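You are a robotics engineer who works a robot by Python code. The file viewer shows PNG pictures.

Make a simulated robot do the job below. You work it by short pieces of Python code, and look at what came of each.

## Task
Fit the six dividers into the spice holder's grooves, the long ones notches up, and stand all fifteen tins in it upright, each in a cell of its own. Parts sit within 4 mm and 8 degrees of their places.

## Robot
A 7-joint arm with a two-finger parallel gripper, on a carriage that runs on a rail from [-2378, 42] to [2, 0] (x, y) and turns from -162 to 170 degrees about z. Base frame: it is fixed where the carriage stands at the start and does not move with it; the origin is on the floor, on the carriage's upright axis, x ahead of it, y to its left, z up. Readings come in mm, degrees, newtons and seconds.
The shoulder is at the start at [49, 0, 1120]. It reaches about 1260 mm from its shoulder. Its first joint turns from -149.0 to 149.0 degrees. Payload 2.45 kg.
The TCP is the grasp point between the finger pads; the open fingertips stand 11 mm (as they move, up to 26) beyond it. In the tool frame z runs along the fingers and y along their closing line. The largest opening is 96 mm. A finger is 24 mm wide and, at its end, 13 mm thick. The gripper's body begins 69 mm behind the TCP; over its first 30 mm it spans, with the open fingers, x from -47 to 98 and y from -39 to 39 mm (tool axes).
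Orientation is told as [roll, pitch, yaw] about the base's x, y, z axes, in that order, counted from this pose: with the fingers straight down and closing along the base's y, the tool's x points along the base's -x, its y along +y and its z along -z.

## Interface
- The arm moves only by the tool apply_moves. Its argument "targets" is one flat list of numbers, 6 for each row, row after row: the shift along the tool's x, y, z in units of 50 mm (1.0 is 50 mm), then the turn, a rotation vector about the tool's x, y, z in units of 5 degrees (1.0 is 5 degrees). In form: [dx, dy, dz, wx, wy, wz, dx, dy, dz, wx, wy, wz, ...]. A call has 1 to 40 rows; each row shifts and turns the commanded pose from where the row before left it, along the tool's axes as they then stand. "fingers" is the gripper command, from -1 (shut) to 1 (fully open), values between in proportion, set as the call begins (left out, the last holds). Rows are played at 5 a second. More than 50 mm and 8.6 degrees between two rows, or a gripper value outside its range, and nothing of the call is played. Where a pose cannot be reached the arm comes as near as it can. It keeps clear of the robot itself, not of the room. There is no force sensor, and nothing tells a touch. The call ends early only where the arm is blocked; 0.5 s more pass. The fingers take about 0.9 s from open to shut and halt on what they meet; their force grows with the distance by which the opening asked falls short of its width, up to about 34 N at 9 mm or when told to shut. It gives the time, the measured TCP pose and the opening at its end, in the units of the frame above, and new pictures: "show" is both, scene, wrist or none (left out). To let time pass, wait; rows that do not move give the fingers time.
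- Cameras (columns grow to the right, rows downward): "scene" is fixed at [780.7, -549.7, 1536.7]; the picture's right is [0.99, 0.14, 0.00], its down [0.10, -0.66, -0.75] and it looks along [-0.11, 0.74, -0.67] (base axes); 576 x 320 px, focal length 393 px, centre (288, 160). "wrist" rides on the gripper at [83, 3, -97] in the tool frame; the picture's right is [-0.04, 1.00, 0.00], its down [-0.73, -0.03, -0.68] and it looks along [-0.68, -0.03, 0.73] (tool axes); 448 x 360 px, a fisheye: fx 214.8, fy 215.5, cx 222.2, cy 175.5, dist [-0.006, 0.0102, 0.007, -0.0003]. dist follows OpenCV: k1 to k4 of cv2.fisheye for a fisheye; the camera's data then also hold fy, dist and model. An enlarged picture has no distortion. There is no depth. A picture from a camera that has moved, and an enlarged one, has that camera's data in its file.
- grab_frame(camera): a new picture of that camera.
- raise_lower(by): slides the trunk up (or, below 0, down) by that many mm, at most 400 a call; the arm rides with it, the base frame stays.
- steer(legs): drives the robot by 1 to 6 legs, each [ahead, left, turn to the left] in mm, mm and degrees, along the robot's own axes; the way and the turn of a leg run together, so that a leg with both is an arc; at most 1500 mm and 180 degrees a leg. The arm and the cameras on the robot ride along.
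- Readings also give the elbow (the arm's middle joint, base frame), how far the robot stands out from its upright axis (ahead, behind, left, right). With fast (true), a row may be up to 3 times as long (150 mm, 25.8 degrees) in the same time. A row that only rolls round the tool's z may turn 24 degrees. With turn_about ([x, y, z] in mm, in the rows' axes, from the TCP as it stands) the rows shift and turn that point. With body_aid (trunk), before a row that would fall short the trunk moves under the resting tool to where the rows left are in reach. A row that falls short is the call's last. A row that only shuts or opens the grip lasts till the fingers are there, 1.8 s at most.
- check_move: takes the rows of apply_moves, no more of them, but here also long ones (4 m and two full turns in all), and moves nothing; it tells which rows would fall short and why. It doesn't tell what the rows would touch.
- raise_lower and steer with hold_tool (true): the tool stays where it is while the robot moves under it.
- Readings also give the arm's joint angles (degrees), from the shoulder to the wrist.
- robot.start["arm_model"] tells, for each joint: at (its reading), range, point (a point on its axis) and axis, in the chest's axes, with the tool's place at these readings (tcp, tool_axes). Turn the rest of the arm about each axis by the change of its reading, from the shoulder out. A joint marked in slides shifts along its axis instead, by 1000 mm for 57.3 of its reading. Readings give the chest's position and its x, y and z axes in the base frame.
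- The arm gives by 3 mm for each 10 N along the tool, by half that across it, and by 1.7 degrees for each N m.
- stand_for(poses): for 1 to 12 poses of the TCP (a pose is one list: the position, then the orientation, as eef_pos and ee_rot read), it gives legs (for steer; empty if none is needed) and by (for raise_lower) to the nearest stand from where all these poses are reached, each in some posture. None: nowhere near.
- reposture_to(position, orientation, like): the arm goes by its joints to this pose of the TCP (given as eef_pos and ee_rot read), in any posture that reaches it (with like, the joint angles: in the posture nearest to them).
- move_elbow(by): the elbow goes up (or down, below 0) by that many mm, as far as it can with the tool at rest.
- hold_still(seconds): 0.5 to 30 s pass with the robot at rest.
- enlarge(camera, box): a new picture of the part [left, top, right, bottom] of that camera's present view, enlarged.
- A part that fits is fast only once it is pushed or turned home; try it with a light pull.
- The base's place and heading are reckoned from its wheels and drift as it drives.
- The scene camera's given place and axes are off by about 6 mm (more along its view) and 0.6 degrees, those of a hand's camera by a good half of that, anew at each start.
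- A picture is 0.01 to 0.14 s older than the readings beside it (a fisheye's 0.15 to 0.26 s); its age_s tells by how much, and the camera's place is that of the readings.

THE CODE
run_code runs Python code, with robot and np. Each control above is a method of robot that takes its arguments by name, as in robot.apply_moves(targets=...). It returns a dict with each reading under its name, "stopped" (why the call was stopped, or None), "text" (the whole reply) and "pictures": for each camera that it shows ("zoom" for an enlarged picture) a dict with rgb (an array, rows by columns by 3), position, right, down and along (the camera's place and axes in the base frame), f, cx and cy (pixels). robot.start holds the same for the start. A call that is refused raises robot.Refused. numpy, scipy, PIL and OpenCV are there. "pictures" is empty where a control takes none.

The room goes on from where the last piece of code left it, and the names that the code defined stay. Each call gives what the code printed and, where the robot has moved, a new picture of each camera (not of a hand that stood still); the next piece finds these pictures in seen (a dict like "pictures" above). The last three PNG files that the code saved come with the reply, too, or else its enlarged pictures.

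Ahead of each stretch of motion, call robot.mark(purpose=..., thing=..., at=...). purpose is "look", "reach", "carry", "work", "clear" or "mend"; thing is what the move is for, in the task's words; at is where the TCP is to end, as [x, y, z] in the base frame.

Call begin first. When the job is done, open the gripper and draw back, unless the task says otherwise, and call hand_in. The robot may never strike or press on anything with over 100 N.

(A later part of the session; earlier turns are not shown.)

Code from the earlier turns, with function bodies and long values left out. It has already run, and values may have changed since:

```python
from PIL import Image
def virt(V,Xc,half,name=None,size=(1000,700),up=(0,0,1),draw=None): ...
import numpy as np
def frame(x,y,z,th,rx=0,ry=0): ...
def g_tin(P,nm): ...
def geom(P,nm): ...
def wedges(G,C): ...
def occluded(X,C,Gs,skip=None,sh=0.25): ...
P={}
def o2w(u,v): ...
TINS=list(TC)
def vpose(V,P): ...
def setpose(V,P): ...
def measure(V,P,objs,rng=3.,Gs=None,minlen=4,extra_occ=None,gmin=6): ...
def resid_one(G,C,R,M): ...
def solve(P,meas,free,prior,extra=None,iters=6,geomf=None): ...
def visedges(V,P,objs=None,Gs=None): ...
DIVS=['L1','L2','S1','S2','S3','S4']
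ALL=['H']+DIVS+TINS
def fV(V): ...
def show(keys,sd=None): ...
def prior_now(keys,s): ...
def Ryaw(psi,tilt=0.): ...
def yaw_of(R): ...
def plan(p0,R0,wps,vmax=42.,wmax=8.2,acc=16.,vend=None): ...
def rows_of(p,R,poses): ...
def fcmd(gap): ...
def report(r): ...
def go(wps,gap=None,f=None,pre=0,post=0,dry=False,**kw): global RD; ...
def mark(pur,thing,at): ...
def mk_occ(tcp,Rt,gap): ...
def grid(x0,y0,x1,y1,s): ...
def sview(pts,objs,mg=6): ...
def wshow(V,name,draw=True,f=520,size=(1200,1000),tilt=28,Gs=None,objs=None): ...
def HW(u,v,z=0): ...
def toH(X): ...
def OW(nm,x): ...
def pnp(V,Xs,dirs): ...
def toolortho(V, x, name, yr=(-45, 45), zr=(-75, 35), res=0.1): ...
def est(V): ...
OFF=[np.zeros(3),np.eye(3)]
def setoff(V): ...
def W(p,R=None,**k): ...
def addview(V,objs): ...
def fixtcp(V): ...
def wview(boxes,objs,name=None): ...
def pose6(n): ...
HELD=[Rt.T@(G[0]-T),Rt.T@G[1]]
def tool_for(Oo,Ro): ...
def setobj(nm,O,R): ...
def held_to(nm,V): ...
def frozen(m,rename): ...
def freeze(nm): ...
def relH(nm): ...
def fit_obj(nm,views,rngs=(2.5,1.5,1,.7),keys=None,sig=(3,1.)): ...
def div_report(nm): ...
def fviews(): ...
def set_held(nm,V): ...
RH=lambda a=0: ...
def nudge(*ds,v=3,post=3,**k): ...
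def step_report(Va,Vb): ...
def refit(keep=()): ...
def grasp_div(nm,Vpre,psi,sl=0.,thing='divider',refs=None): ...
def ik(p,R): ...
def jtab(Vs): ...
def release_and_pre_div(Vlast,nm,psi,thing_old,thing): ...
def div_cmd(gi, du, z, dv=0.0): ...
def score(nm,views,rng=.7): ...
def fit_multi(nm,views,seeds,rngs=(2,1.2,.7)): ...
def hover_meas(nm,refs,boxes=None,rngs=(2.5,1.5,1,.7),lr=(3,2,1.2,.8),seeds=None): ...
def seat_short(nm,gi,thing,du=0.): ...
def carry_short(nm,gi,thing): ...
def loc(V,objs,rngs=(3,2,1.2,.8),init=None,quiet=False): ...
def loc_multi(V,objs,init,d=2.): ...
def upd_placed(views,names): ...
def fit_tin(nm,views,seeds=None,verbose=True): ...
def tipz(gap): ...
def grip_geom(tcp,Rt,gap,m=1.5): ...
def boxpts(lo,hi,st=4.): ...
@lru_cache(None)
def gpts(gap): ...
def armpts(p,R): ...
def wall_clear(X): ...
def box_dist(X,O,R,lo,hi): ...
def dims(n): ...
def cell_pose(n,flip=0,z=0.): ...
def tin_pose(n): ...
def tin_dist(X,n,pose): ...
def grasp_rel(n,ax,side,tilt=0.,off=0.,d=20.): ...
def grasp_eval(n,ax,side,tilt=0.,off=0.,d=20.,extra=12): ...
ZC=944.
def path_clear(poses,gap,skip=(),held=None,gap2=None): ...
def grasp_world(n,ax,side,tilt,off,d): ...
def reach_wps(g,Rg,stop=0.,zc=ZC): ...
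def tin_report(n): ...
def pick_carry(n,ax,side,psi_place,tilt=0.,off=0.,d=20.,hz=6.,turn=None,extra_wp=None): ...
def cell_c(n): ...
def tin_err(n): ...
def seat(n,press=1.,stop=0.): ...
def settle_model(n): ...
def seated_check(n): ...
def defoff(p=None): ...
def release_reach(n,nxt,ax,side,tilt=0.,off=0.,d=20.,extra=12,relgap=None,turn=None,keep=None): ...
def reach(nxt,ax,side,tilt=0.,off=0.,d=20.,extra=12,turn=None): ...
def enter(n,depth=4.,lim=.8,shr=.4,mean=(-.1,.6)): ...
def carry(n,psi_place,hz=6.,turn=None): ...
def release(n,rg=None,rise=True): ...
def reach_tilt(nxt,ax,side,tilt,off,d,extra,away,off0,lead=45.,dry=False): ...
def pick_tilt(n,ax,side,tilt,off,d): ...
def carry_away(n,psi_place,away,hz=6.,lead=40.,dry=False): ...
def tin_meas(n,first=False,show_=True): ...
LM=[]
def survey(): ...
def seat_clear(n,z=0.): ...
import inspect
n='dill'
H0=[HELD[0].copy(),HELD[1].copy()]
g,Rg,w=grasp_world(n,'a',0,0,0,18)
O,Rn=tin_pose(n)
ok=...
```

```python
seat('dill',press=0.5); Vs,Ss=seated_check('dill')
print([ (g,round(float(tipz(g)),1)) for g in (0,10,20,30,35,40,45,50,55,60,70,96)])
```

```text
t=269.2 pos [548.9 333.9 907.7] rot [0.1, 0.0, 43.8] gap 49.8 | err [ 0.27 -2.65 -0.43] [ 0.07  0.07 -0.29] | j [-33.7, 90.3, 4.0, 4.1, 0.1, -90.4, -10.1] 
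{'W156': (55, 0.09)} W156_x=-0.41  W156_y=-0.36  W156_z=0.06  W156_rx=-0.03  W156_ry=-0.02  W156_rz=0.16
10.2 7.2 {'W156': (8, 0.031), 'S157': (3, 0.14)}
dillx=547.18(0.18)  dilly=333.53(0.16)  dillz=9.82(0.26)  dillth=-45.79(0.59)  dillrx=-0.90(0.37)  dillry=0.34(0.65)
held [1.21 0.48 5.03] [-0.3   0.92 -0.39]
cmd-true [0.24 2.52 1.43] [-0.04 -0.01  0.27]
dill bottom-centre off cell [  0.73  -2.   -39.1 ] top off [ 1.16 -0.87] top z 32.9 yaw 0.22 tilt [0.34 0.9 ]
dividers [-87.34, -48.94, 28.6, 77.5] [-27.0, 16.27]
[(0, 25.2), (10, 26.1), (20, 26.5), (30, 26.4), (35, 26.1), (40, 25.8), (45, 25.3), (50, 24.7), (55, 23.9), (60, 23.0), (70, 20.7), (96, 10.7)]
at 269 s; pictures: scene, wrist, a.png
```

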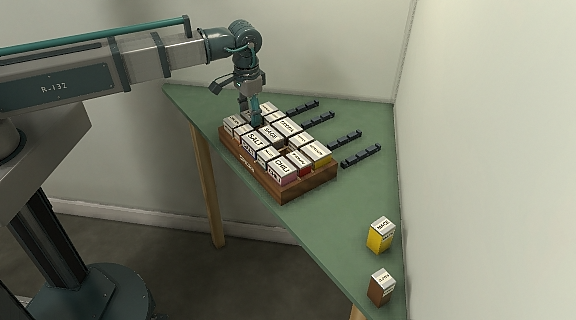

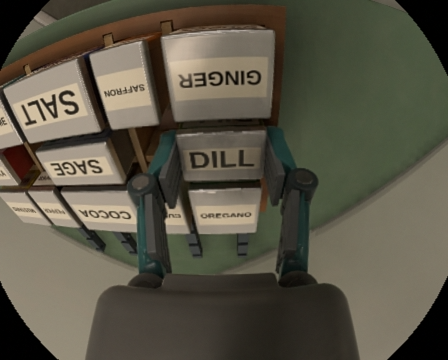

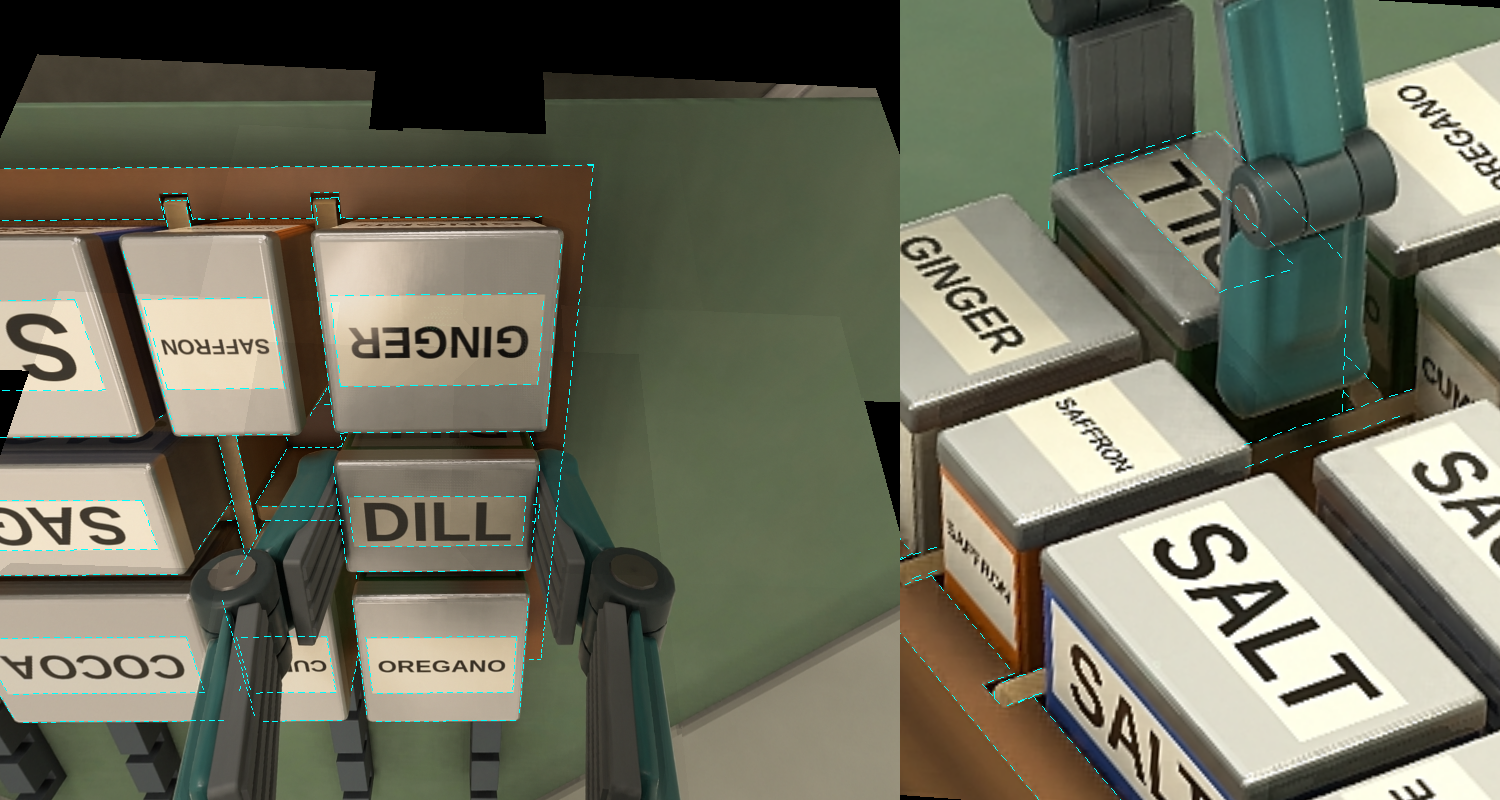

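```python
for n,ax,side in [('mace','b',1),('cloves','a',0)]:
  for extra in (12,18,24):
    for off in (0,2,3):
      for tilt in (0,-2):
        r=grasp_eval(n,ax,side,tilt,off,9,extra); print(n,ax,side,'extra',extra,'off',off,'tilt',tilt,'wall',round(r['wall'],1))
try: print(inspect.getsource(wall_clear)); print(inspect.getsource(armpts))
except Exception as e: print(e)
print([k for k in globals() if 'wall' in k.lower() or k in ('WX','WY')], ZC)
```

```text
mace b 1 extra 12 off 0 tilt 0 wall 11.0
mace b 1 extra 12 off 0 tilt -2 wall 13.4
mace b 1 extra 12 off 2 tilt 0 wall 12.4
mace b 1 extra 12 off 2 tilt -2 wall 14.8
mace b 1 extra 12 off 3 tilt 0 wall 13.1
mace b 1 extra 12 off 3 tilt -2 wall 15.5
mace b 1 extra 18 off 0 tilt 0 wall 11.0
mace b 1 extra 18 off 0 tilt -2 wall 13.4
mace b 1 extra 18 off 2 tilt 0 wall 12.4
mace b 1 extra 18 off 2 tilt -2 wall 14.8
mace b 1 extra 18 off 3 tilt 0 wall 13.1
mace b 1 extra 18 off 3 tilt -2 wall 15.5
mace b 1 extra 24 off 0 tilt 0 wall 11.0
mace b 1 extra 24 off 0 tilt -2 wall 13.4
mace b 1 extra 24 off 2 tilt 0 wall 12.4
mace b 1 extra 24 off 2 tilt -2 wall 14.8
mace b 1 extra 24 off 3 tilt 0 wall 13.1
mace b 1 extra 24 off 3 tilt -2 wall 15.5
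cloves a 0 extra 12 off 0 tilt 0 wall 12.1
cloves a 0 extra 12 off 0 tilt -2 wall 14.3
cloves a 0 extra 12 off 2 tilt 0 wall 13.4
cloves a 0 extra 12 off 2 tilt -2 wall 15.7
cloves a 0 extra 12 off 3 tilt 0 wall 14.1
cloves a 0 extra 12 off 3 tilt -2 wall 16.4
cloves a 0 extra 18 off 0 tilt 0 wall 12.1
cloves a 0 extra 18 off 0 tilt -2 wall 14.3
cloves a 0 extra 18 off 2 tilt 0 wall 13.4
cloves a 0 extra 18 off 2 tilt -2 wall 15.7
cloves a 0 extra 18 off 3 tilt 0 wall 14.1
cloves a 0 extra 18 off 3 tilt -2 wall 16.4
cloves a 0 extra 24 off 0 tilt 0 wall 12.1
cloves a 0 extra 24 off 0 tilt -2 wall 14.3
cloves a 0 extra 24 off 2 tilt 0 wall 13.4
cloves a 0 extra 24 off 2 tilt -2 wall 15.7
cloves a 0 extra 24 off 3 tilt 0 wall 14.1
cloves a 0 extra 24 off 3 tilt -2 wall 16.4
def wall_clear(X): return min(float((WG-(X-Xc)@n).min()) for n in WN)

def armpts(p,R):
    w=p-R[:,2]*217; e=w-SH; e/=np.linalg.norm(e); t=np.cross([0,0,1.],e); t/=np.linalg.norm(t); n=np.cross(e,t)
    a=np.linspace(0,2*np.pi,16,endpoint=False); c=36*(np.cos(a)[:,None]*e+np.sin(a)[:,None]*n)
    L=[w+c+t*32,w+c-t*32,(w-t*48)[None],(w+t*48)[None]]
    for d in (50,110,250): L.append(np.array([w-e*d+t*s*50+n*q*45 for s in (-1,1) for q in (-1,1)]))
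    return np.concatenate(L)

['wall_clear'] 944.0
at 269 s; pictures: none, as the robot has not moved
```

```python
release('dill',rg=59.2,rise=False)
V,m=reach_tilt('mace','b',1,0,2,9,24,(-1,0,0),(0,1.5,.3),lead=35.)
fit_tin('mace',[V],seeds=[(0,0,0),(0,0,3),(0,0,-3),(1.5,0,0),(-1.5,0,0),(0,1.5,0),(0,-1.5,0)])
_=wshow(V,'a.png',size=(1000,850),f=450)
```

```text
release clearance [(13.2, 'cumin'), (13.2, 'saffron')]
t=269.8 pos [549.1 334.9 905.6] rot [0.1, 0.0, 43.8] gap 58.9 | err [ 0.47 -1.65 -2.53] [ 0.07  0.07 -0.29] | j [-33.7, 90.2, 4.0, 4.1, 0.1, -90.3, -10.1] 
clearances: wall 17.4 holder 18.4 j7 45 tin (4.3, 'dill') 17 rows
pre [898.01  -2.81 934.98] joints [  0.26  92.18 849.53  -0.   -92.18 -44.54]
t=273.9 pos [897.7  -4.1 934.2] rot [-0.1, -0.1, 44.3] gap 59.2 | err [-0.31 -2.79 -1.08] [-0.   -0.14 -0.07] | j [0.2, 92.2, 11.1, 11.2, 0.0, -92.0, -44.5] 
25.6 25.0 10.0 10.9 25.6 {'W158': (30, 0.087)} W158_x=0.45  W158_y=-1.67  W158_z=-0.60  W158_rx=-0.12  W158_ry=0.02  W158_rz=-0.00
cmd-true [-0.92  3.47 -0.52] [0.1  0.14 0.16]
mace 10.3 [np.float64(-0.03), np.float64(-0.02), np.float64(0.2)] [np.float64(904.41), np.float64(-1.43), np.float64(-135.53)]
at 274 s; pictures: scene, wrist, a.png
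```

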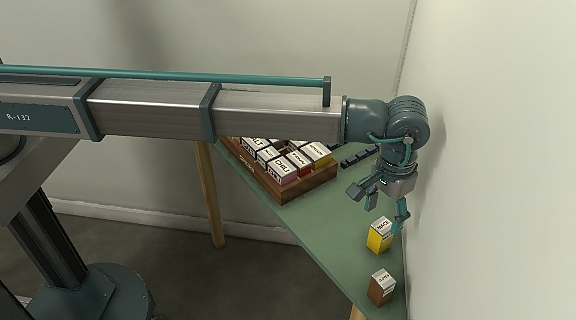

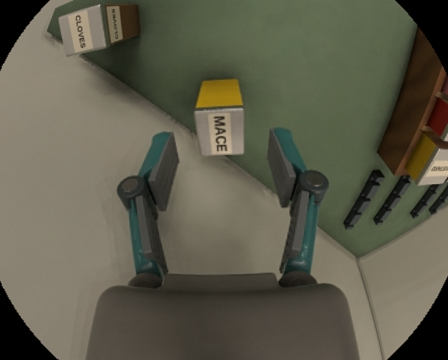

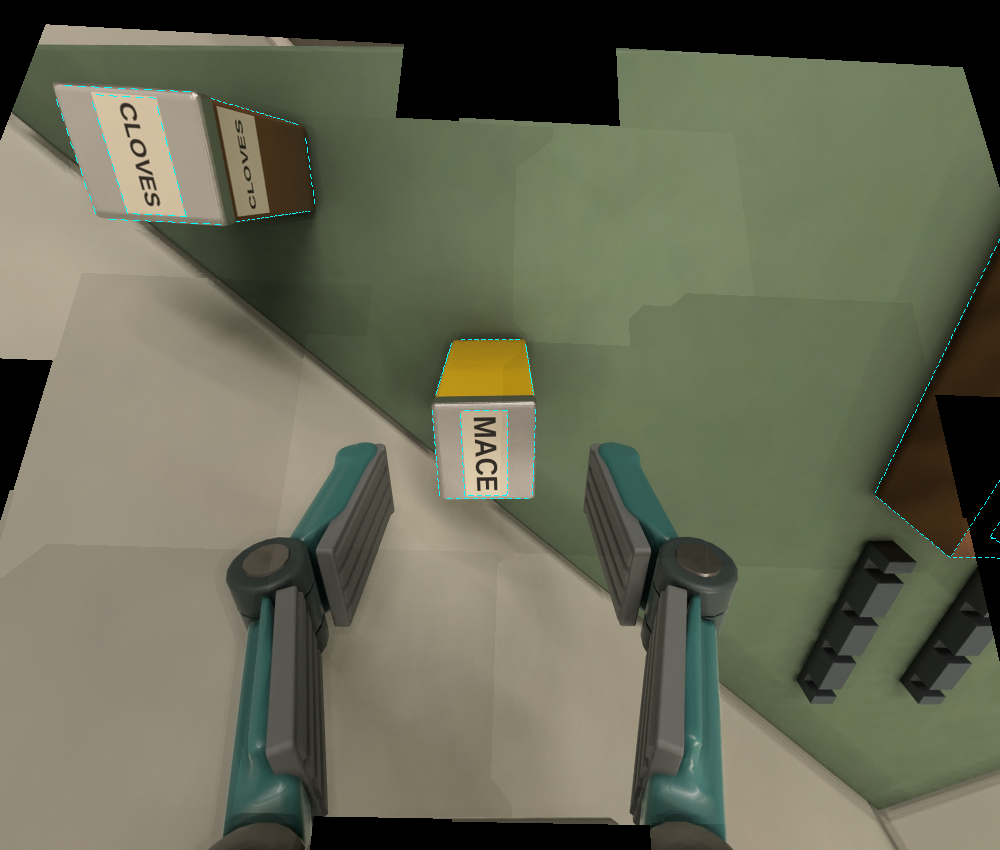

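```python
pick_tilt('mace','b',1,0,2,9)
Sv=sview([tin_pose('mace')[0]+np.array([a,b,c]) for a in (-40,40) for b in (-40,40) for c in (-50,50)],ALL)
_=virt(Sv,tin_pose('mace')[0],60,'a.png',size=(900,800))
print(HELD)
```

```text
clearances: wall 12.1 holder 176.8 j7 45 tin (11.8, 'mace') 4 rows
t=275.2 pos [903.   -0.3 908.3] rot [-0.1, -0.1, 44.3] gap 58.7 | err [ 0.94 -0.94 -0.16] [-0.1  -0.28 -0.33] | j [0.0, 90.4, 11.2, 11.3, 0.0, -90.2, -44.3] 
t=276.4 pos [903.   -0.6 908.1] rot [0.0, 0.0, 44.6] gap 34.7 | err [ 0.94 -1.24 -0.36] [-0.1  -0.14 -0.03] | j [0.0, 90.4, 11.2, 11.3, 0.0, -90.2, -44.6] 
[array([-2.  ,  0.4 , 17.14]), array([[ 1., -0.,  0.],
       [-0., -1.,  0.],
       [ 0.,  0., -1.]])]
at 276 s; pictures: scene, wrist, a.png
```

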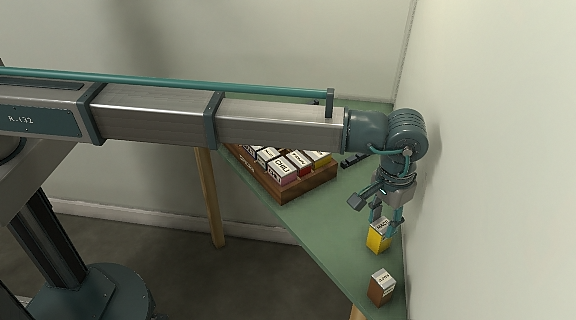

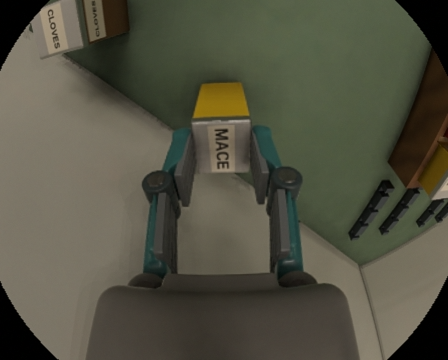

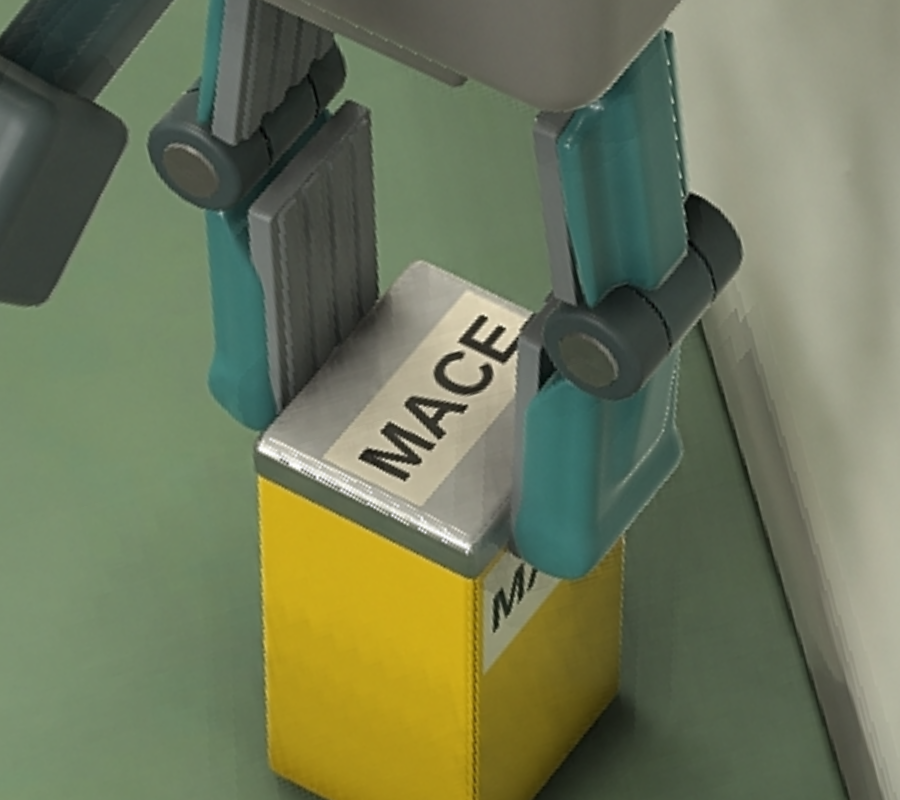

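```python
o0=OFF[0].copy(); o1=OFF[1].copy()
carry_away('mace',-46,(-1,0,0),dry=True); OFF[0]=o0; OFF[1]=o1
Vh,Sh,mh=carry_away('mace',-46,(-1,0,0)); seat_clear('mace',10.5); print(tin_err('mace'))
```

```text
clearances: wall 13.8 holder 69.1 j7 65 tin (7.3, 'pepper') 19 rows
clearances: wall 13.8 holder 69.1 j7 65 tin (7.3, 'pepper') 19 rows
t=280.9 pos [664.8 213.8 961.2] rot [-0.2, 0.0, -45.8] gap 34.7 | err [ 1.1  -0.57 -2.79] [-0.14  0.14  0.11] | j [-19.2, 95.1, 5.5, 5.6, -0.1, -95.2, 65.0] 
49.2 49.2 49.2 50.7 49.2 {'W160': (62, 0.097)} W160_x=-2.10  W160_y=-0.42  W160_z=-0.16  W160_rx=0.07  W160_ry=-0.13  W160_rz=0.06
10.8 12.3 9.0 13.0 8.7 10.9 11.2 {'W160': (10, 0.07), 'S161': (5, 0.089)}
macex=664.47(0.10)  macey=213.84(0.10)  macez=52.69(0.15)  maceth=134.32(0.50)  macerx=-0.11(0.19)  macery=-0.28(0.23)
held [-0.65  0.34 16.68] [-0.17  0.37 -0.11]
cmd-true [-0.07  0.27  2.78] [ 0.11  0.01 -0.12]
mace bottom-centre off cell [-1.3   0.48  3.75] top off [-0.95  0.35] top z 75.8 yaw 0.33 tilt [ 0.28 -0.11]
at z 10.5 [(0.9, 'pepper'), (1.0, 'thyme'), (15.5, 'cocoa')] rim 32.9
(array([-1.3 ,  0.48,  3.75]), np.float64(0.3284914618500636), array([ 0.28, -0.11]))
at 281 s; pictures: scene, wrist, a.png
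```

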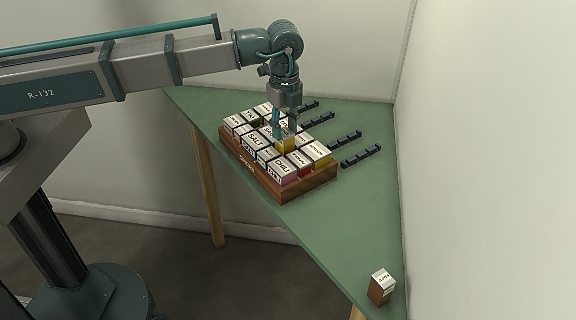

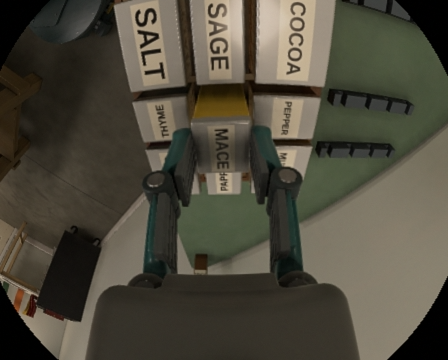

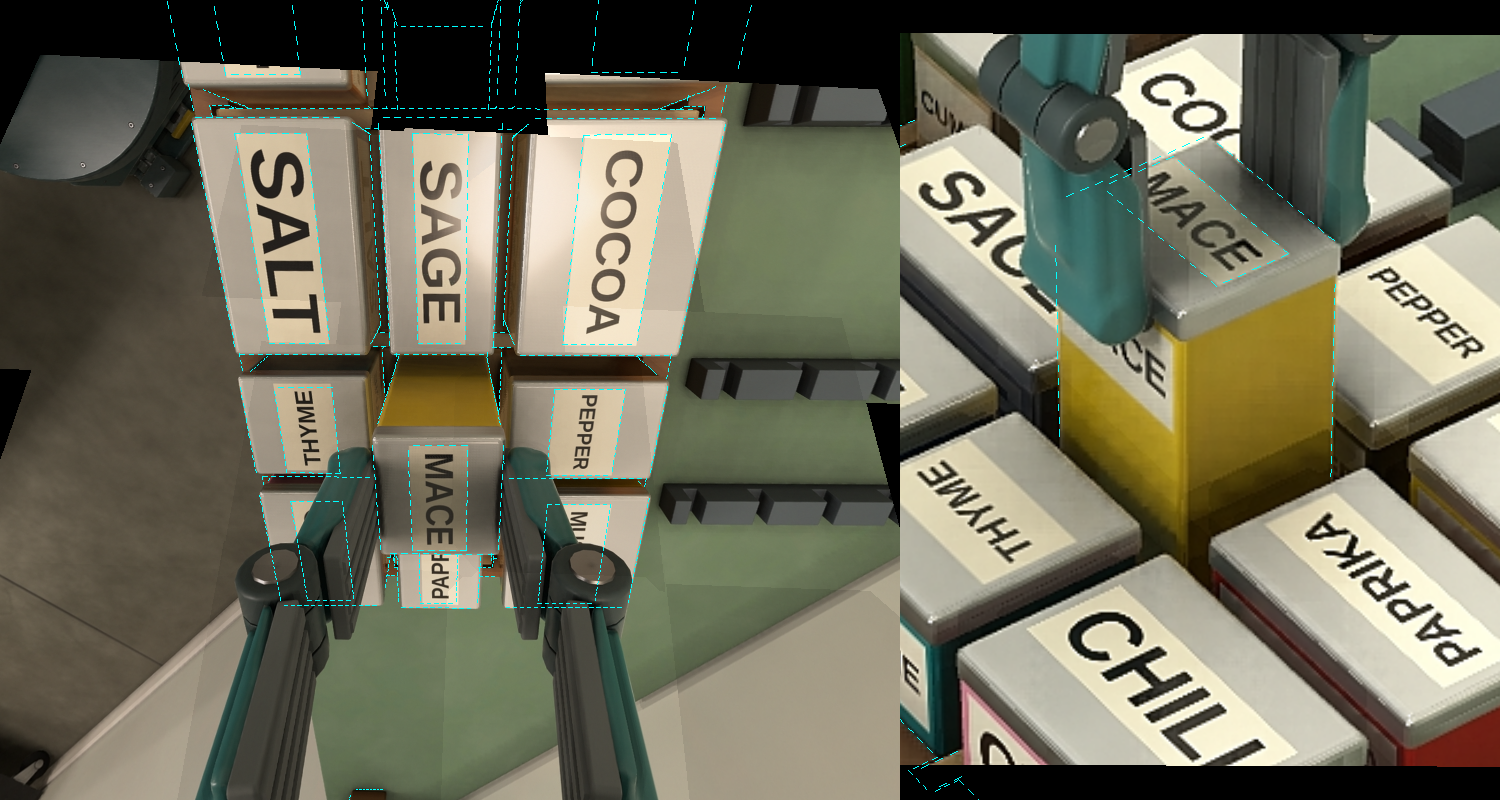

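```python
e,yaw,tl=tin_err('mace')
adj=np.append(-.4*(OFF[0][:2]-np.array([.4,.2])),0); ah=RH().T@adj; OFF[0]=OFF[0]+adj
print(e,ah)
nudge((-e[0]+ah[0],-e[1]+ah[1],-.7),(0,0,-(e[2]-.7)-4),v=2.5,post=3)
Vh,Sh,mh=tin_meas('mace'); print(tin_err('mace'))
```

```text
[-1.3   0.48  3.75] [0.15 0.12 0.  ]
t=282.4 pos [663.9 211.6 955.2] rot [0.1, 0.0, -45.8] gap 34.7 | err [-0.55 -1.47 -1.04] [ 0.07 -0.07  0.11] | j [-19.0, 94.6, 5.4, 5.5, 0.0, -94.5, 64.8] 
{'W162': (62, 0.094)} W162_x=-1.80  W162_y=0.23  W162_z=0.57  W162_rx=0.05  W162_ry=-0.14  W162_rz=-0.03
10.6 8.7 {'W162': (9, 0.068), 'S163': (3, 0.065)}
macex=663.41(0.11)  macey=211.49(0.11)  macez=46.93(0.16)  maceth=133.69(0.56)  macerx=-0.16(0.21)  macery=-0.30(0.26)
held [-0.65  0.35 16.5 ] [0.05 0.36 0.48]
cmd-true [1.79 1.39 0.96] [-0.1   0.2  -0.08]
mace bottom-centre off cell [-0.36 -1.84 -2.  ] top off [ 0.01 -2.04] top z 70.0 yaw -0.30 tilt [ 0.3  -0.16]
(array([-0.36, -1.84, -2.  ]), np.float64(-0.297175333948303), array([ 0.3 , -0.16]))
at 282 s; pictures: scene, wrist, a.png
```

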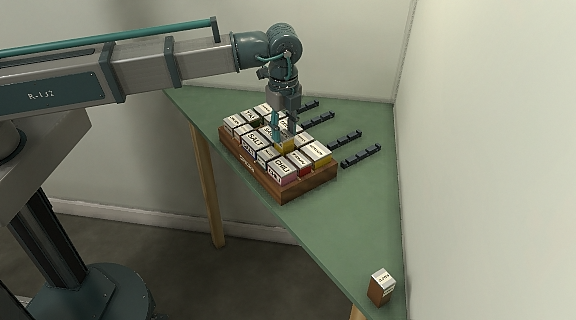

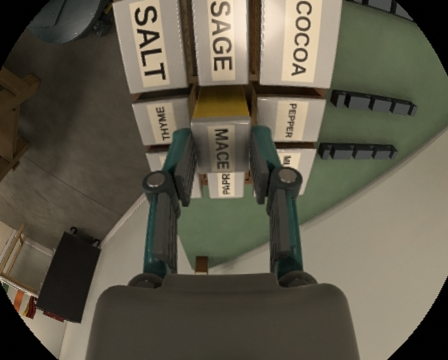

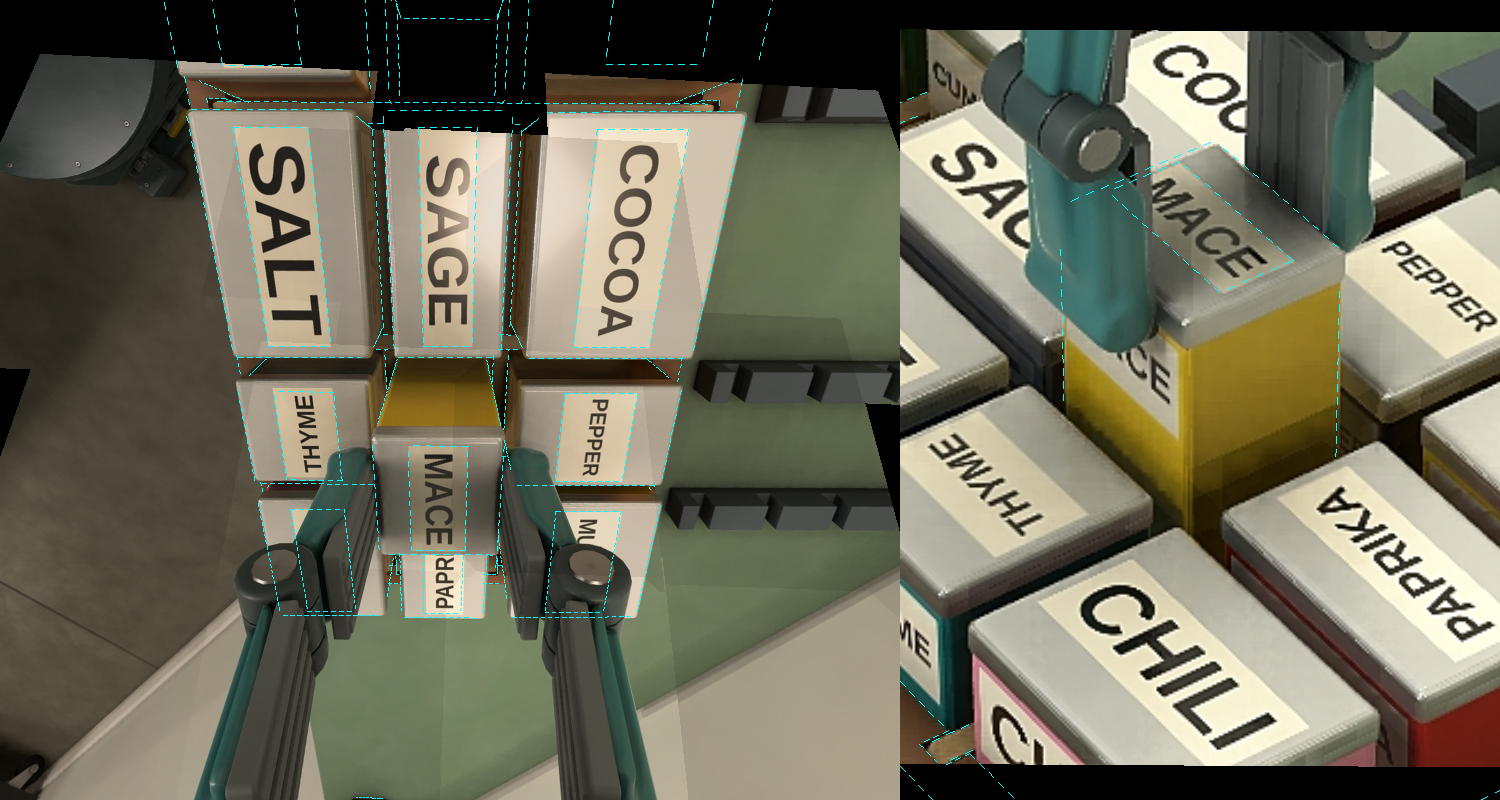

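```python
for d in DIVS:
    o,R=relH(d); G=geom(P,d); print(d,np.round(o,2),np.round(G[3][0],1).tolist())
print(cell_c('mace'),dims('mace'))
for m_ in ['thyme','pepper','sage','paprika','mace']: print(m_,np.round(relH(m_)[0],2),dims(m_))
Sv=sview([HW(53+a,-5+b,c) for a in (-35,35) for b in (-35,35) for c in (-15,40)],ALL)
_=virt(Sv,HW(53+20,-5-17,10),30,'a.png',size=(900,900),draw=visedges(Sv,P,['mace','H']+DIVS))
```

```text
L1 [-0.05 16.27 -0.15] [[-147.4, -3.0, -39.7], [-91.0, 3.0, 0.0]]
L2 [  0.14 -27.    -0.15] [[-147.4, -3.0, -39.7], [-91.0, 3.0, 0.0]]
S1 [77.5  -0.44 -0.15] [[-81.6, -3.0, -39.7], [-30.2, 3.0, 0.0]]
S2 [28.6  -1.43 -0.15] [[-81.6, -3.0, -39.7], [-30.2, 3.0, 0.0]]
S3 [-87.34   0.3   -0.15] [[-81.6, -3.0, -39.7], [-30.2, 3.0, 0.0]]
S4 [-48.94   0.53  -0.15] [[-81.6, -3.0, -39.7], [-30.2, 3.0, 0.0]]
(np.float64(53.05104280027593), np.float64(-5.366128683723225)) (40.1, 35.1)
thyme [ 53.94 -53.64  32.03] (40.1, 45.1)
pepper [54.35 47.11 32.03] (40.1, 55.1)
sage [-10.57  -4.95  32.03] (70.1, 35.1)
paprika [112.26  -6.48  32.03] (60.1, 35.1)
mace [53.06 -7.41 70.  ] (40.1, 35.1)
at 282 s; pictures: a.png
```

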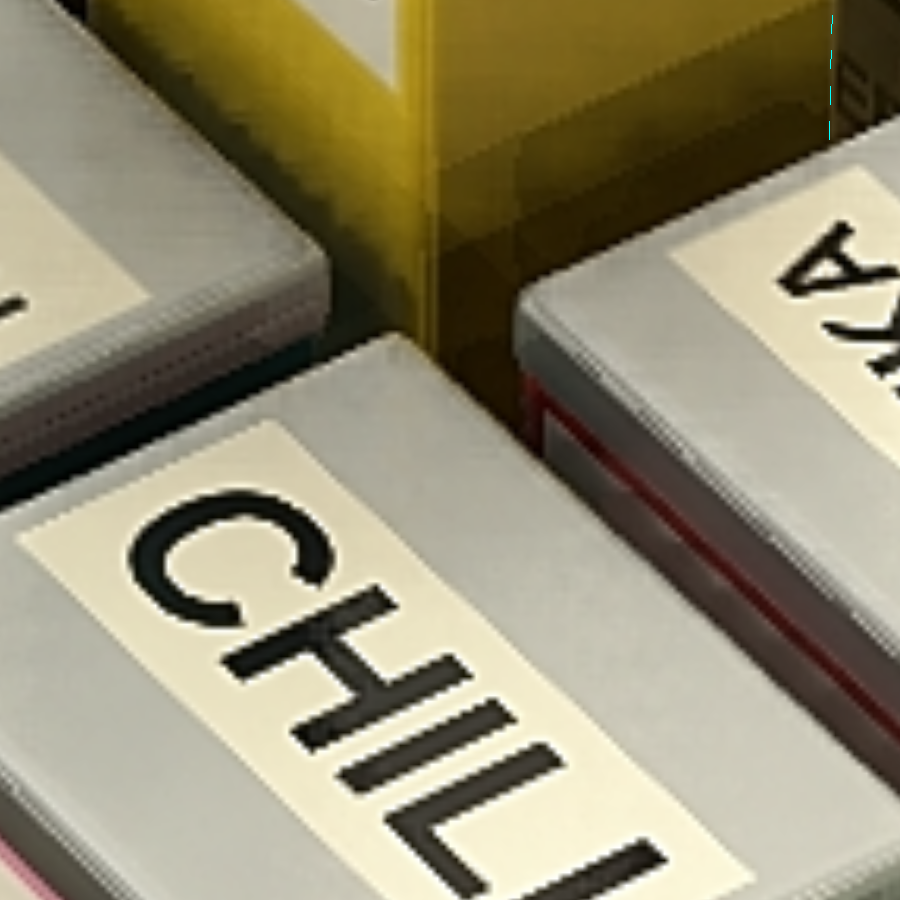

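```python
nudge((.2,1.4,-1.5),(0,0,-5.5),v=3.5,post=3)
Vh,Sh,mh=tin_meas('mace'); print(tin_err('mace'))
```

```text
t=283.7 pos [664.7 212.9 946.7] rot [-0.3, 0.0, -45.9] gap 34.7 | err [-0.89 -1.   -2.54] [-0.21  0.22  0.01] | j [-19.1, 93.9, 5.5, 5.6, -0.1, -94.1, 64.9] 
{'W165': (61, 0.088)} W165_x=-1.83  W165_y=0.12  W165_z=0.09  W165_rx=0.06  W165_ry=-0.12  W165_rz=0.03
9.8 8.2 {'W165': (9, 0.043), 'S166': (3, 0.08)}
macex=665.09(0.10)  macey=213.30(0.10)  macez=39.38(0.16)  maceth=134.44(0.60)  macerx=0.00(0.24)  macery=-0.55(0.26)
held [-0.65  0.39 16.8 ] [-0.15  0.67 -0.21]
cmd-true [1.23 0.35 1.21] [ 0.2  -0.02 -0.14]
mace bottom-centre off cell [-0.82  0.41 -9.55] top off [-0.14  0.42] top z 62.4 yaw 0.44 tilt [0.55 0.01]
(array([-0.82,  0.41, -9.55]), np.float64(0.4430850221430944), array([0.55, 0.01]))
at 284 s; pictures: scene, wrist, a.png
```

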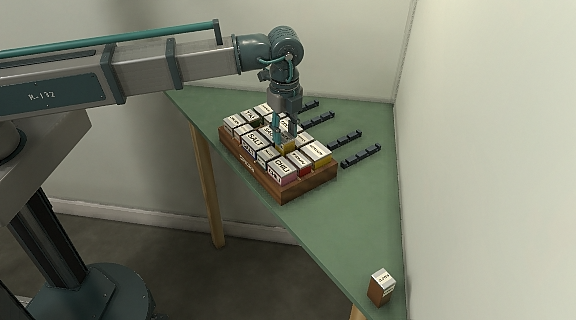

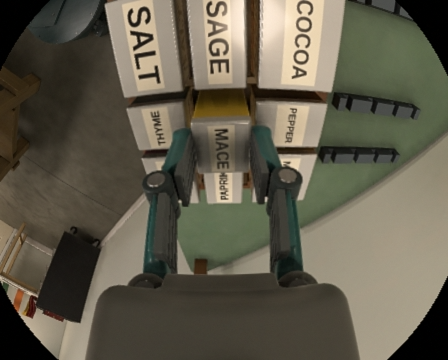

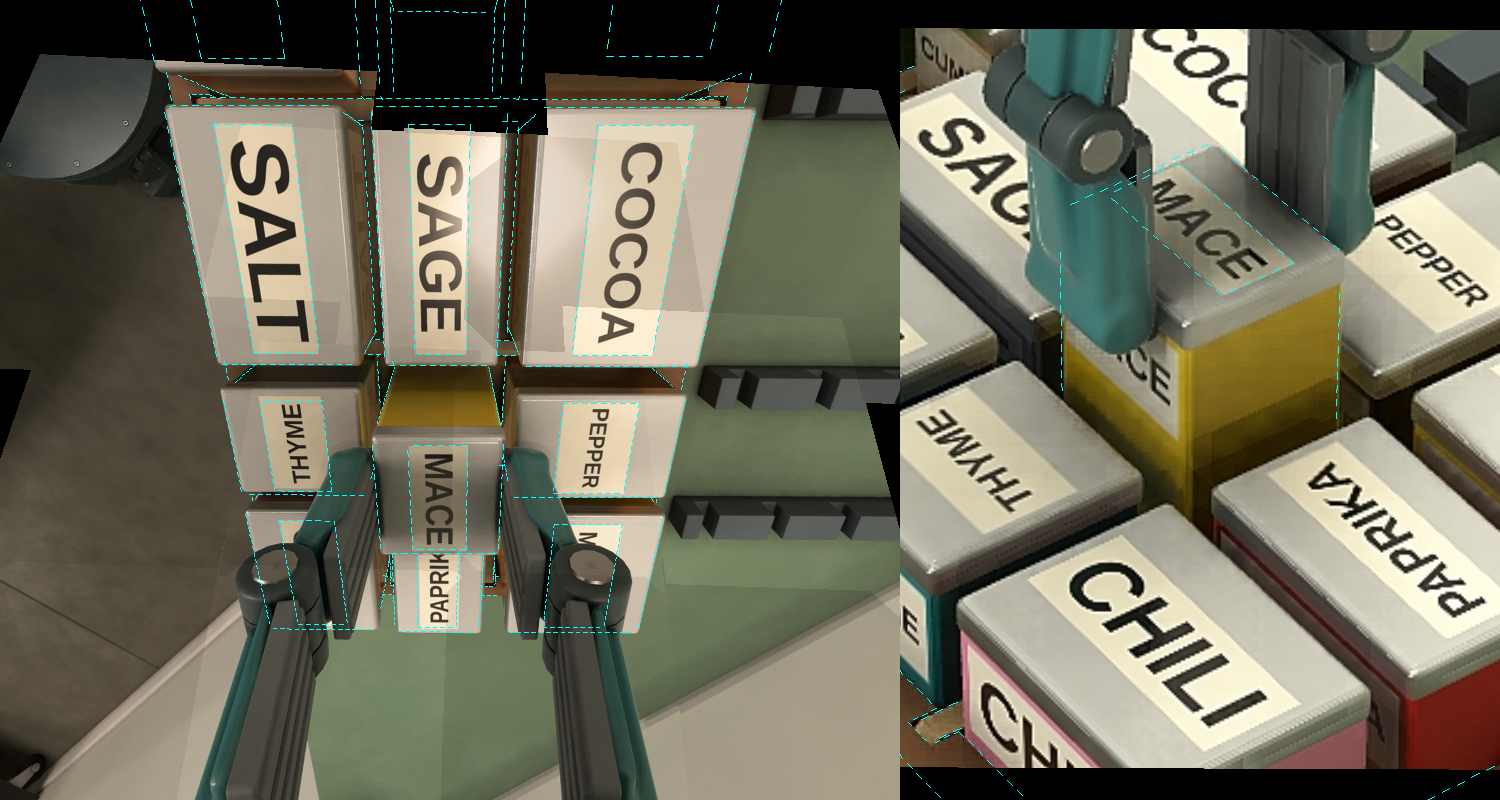

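```python
seat('mace',press=0,stop=11.0)
Vh,Sh,mh=tin_meas('mace'); e=tin_err('mace')[0]; print(e); seat_clear('mace',40+e[2])
```

```text
t=285.0 pos [666.  212.5 928.2] rot [-0.3, 0.0, -45.9] gap 34.7 | err [ 0.38 -0.96 -1.53] [-0.21  0.22  0.01] | j [-19.0, 92.2, 5.5, 5.6, -0.1, -92.4, 64.7] 
{'W167': (57, 0.09)} W167_x=-1.34  W167_y=-1.33  W167_z=-0.03  W167_rx=0.12  W167_ry=-0.11  W167_rz=0.05
9.9 7.7 {'W167': (8, 0.09), 'S168': (3, 0.087)}
macex=665.56(0.11)  macey=211.50(0.10)  macez=19.75(0.17)  maceth=134.23(0.81)  macerx=0.10(0.52)  macery=-0.23(0.34)
held [-0.62  0.4  16.57] [-0.01  0.27  0.04]
cmd-true [0.76 1.76 1.58] [ 0.11 -0.05 -0.19]
mace bottom-centre off cell [  1.21  -0.61 -29.19] top off [ 1.49 -0.49] top z 42.8 yaw 0.24 tilt [0.22 0.1 ]
[  1.21  -0.61 -29.19]
at z 10.814709842342111 [(1.2, 'pepper'), (1.2, 'thyme'), (15.5, 'cocoa')] rim 33.2
at 285 s; pictures: scene, wrist, a.png
```

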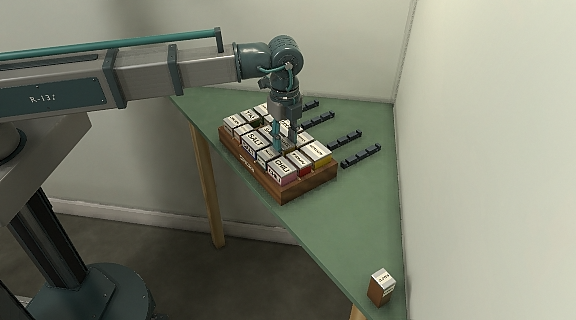

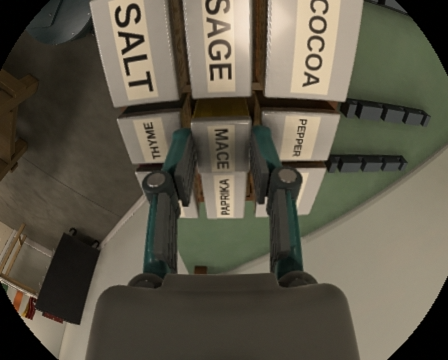

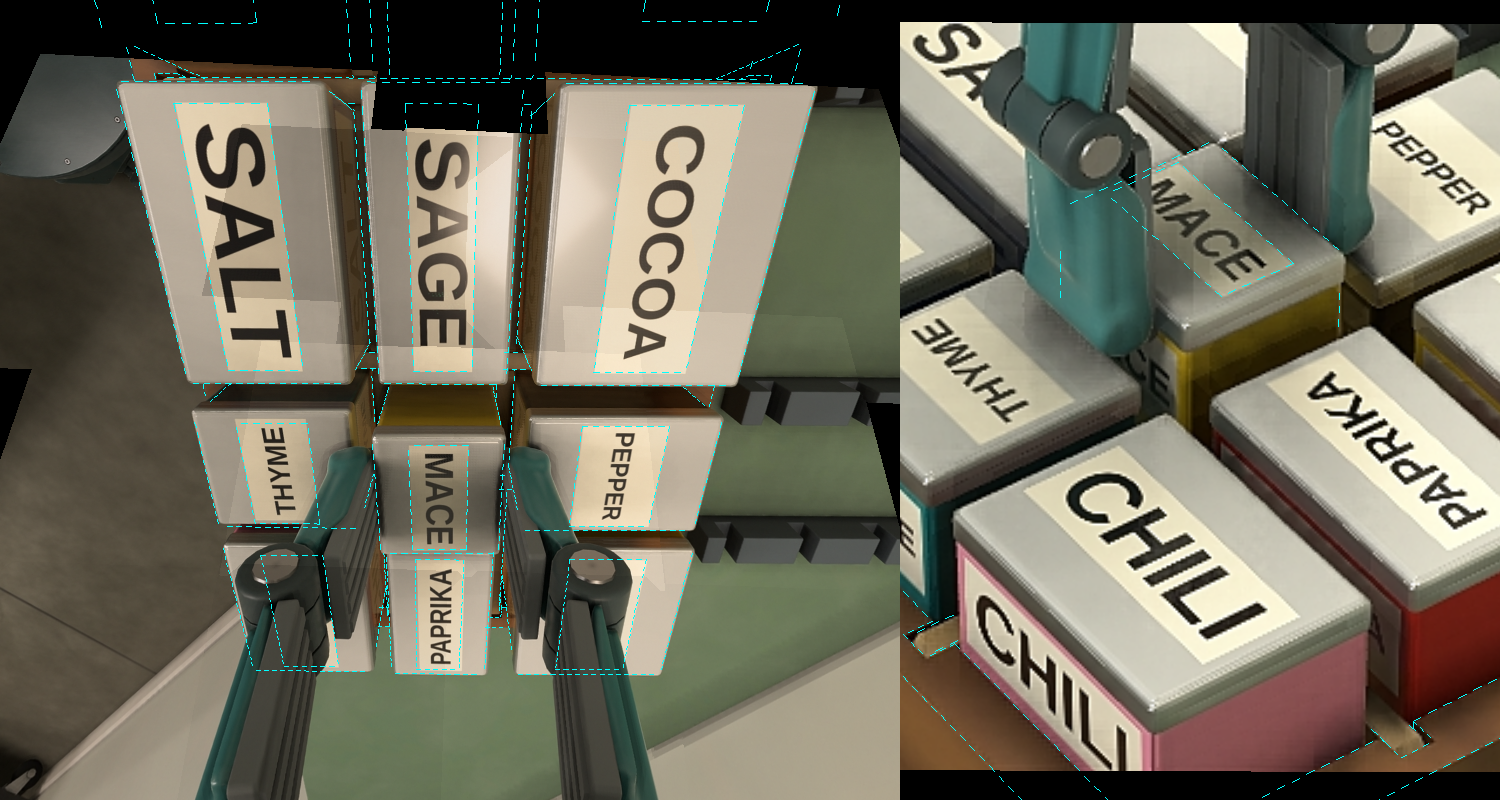

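```python
release('mace',rg=46,rise=False); settle_model('mace')
V=wview(grid(70,0,380,270,100),ALL)
refs=['H']+DIVS+[m for m in TINS if m!='mace' and m in LM and np.linalg.norm(tin_pose(m)[0][:2]-V.tcp[:2])<280]
m=loc(V,refs,init=list((V.cmd[0]-OFF[0]-V.tcp)*.5)+[0,0,0],rngs=(2.5,1.5,1,.8))
G=geom(P,'mace'); lo,hi=G[3][0]
Sv=sview([G[0]+G[1]@np.array([a,b,c]) for a in (lo[0]-15,hi[0]+15) for b in (lo[1]-15,hi[1]+15) for c in (-40,hi[2]+15)],ALL)
a=wshow(V,None,size=(900,800),f=470,tilt=24)[0]; b=virt(Sv,G[0],50,None,size=(600,800),draw=visedges(Sv,P,['mace','H']+DIVS))[0]
Image.fromarray(np.concatenate([np.array(a),np.array(b)],1)).save('a.png')
```

```text
release clearance [(2.2, 'pepper'), (2.2, 'thyme')]
t=285.8 pos [666.  212.4 928.2] rot [-0.3, 0.0, -45.9] gap 46.0 | err [ 0.38 -1.06 -1.53] [-0.21  0.22  0.01] | j [-19.0, 92.2, 5.5, 5.6, -0.1, -92.4, 64.7] 
{'W169': (57, 0.075)} W169_x=-1.45  W169_y=-1.32  W169_z=-0.01  W169_rx=0.09  W169_ry=-0.12  W169_rz=0.04
at 286 s; pictures: scene, wrist, a.png
```

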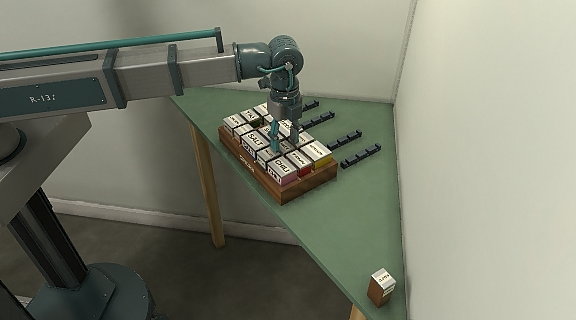

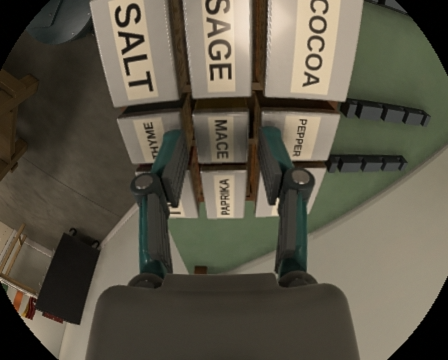

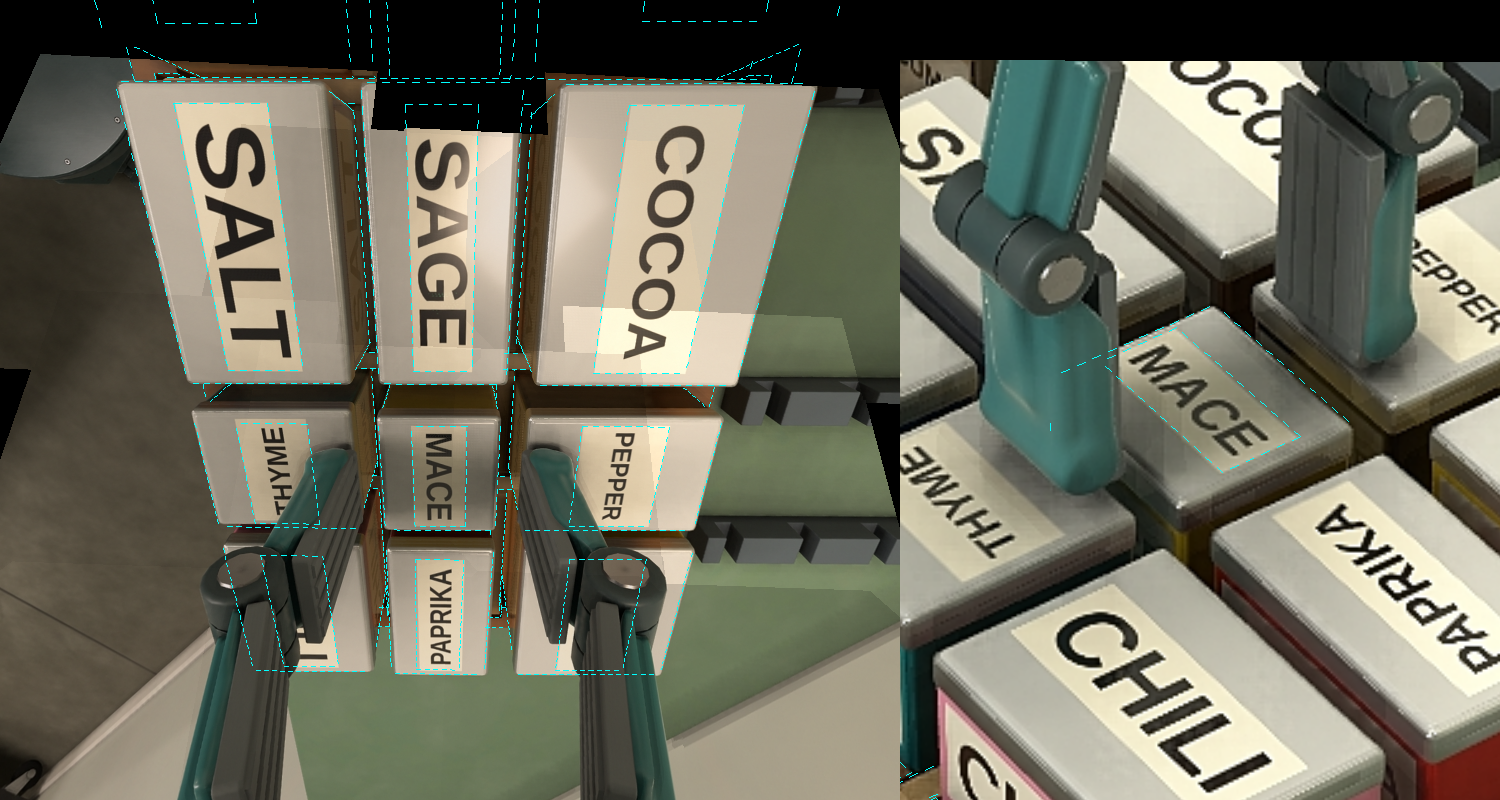

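```python
V,m=reach_tilt('cloves','a',0,0,2,9,15.9,(-1,0,0),(0,1.5,.3),lead=35.)
fit_tin('cloves',[V],seeds=[(0,0,0),(0,0,3),(0,0,-3),(1.5,0,0),(-1.5,0,0),(0,1.5,0),(0,-1.5,0)])
_=wshow(V,'a.png',size=(1000,850),f=450)
```

```text
clearances: wall 18.4 holder 37.9 j7 65 tin (5.8, 'thyme') 15 rows
pre [ 894.62 -125.98  935.21] joints [  8.55  92.18 855.64  -0.   -92.18  39.69]
t=289.5 pos [ 894.1 -125.6  934.4] rot [-0.1, -0.3, -48.0] gap 46.0 | err [-0.52 -1.12 -1.11] [-0.29 -0.13  0.14] | j [8.4, 92.0, 11.2, 11.3, -0.3, -91.9, 39.5] 
8.2 6.0 10.2 6.0 10.2 {'W171': (12, 0.088)} W171_x=-0.64  W171_y=-1.32  W171_z=-0.09  W171_rx=-0.00  W171_ry=0.02  W171_rz=-0.00
cmd-true [1.03 3.   2.18] [ 0.37  0.1  -0.03]
cloves 10.7 [np.float64(-0.0), np.float64(-0.06), np.float64(-1.46)] [np.float64(900.95), np.float64(-127.53), np.float64(-139.7)]
at 290 s; pictures: scene, wrist, a.png
```

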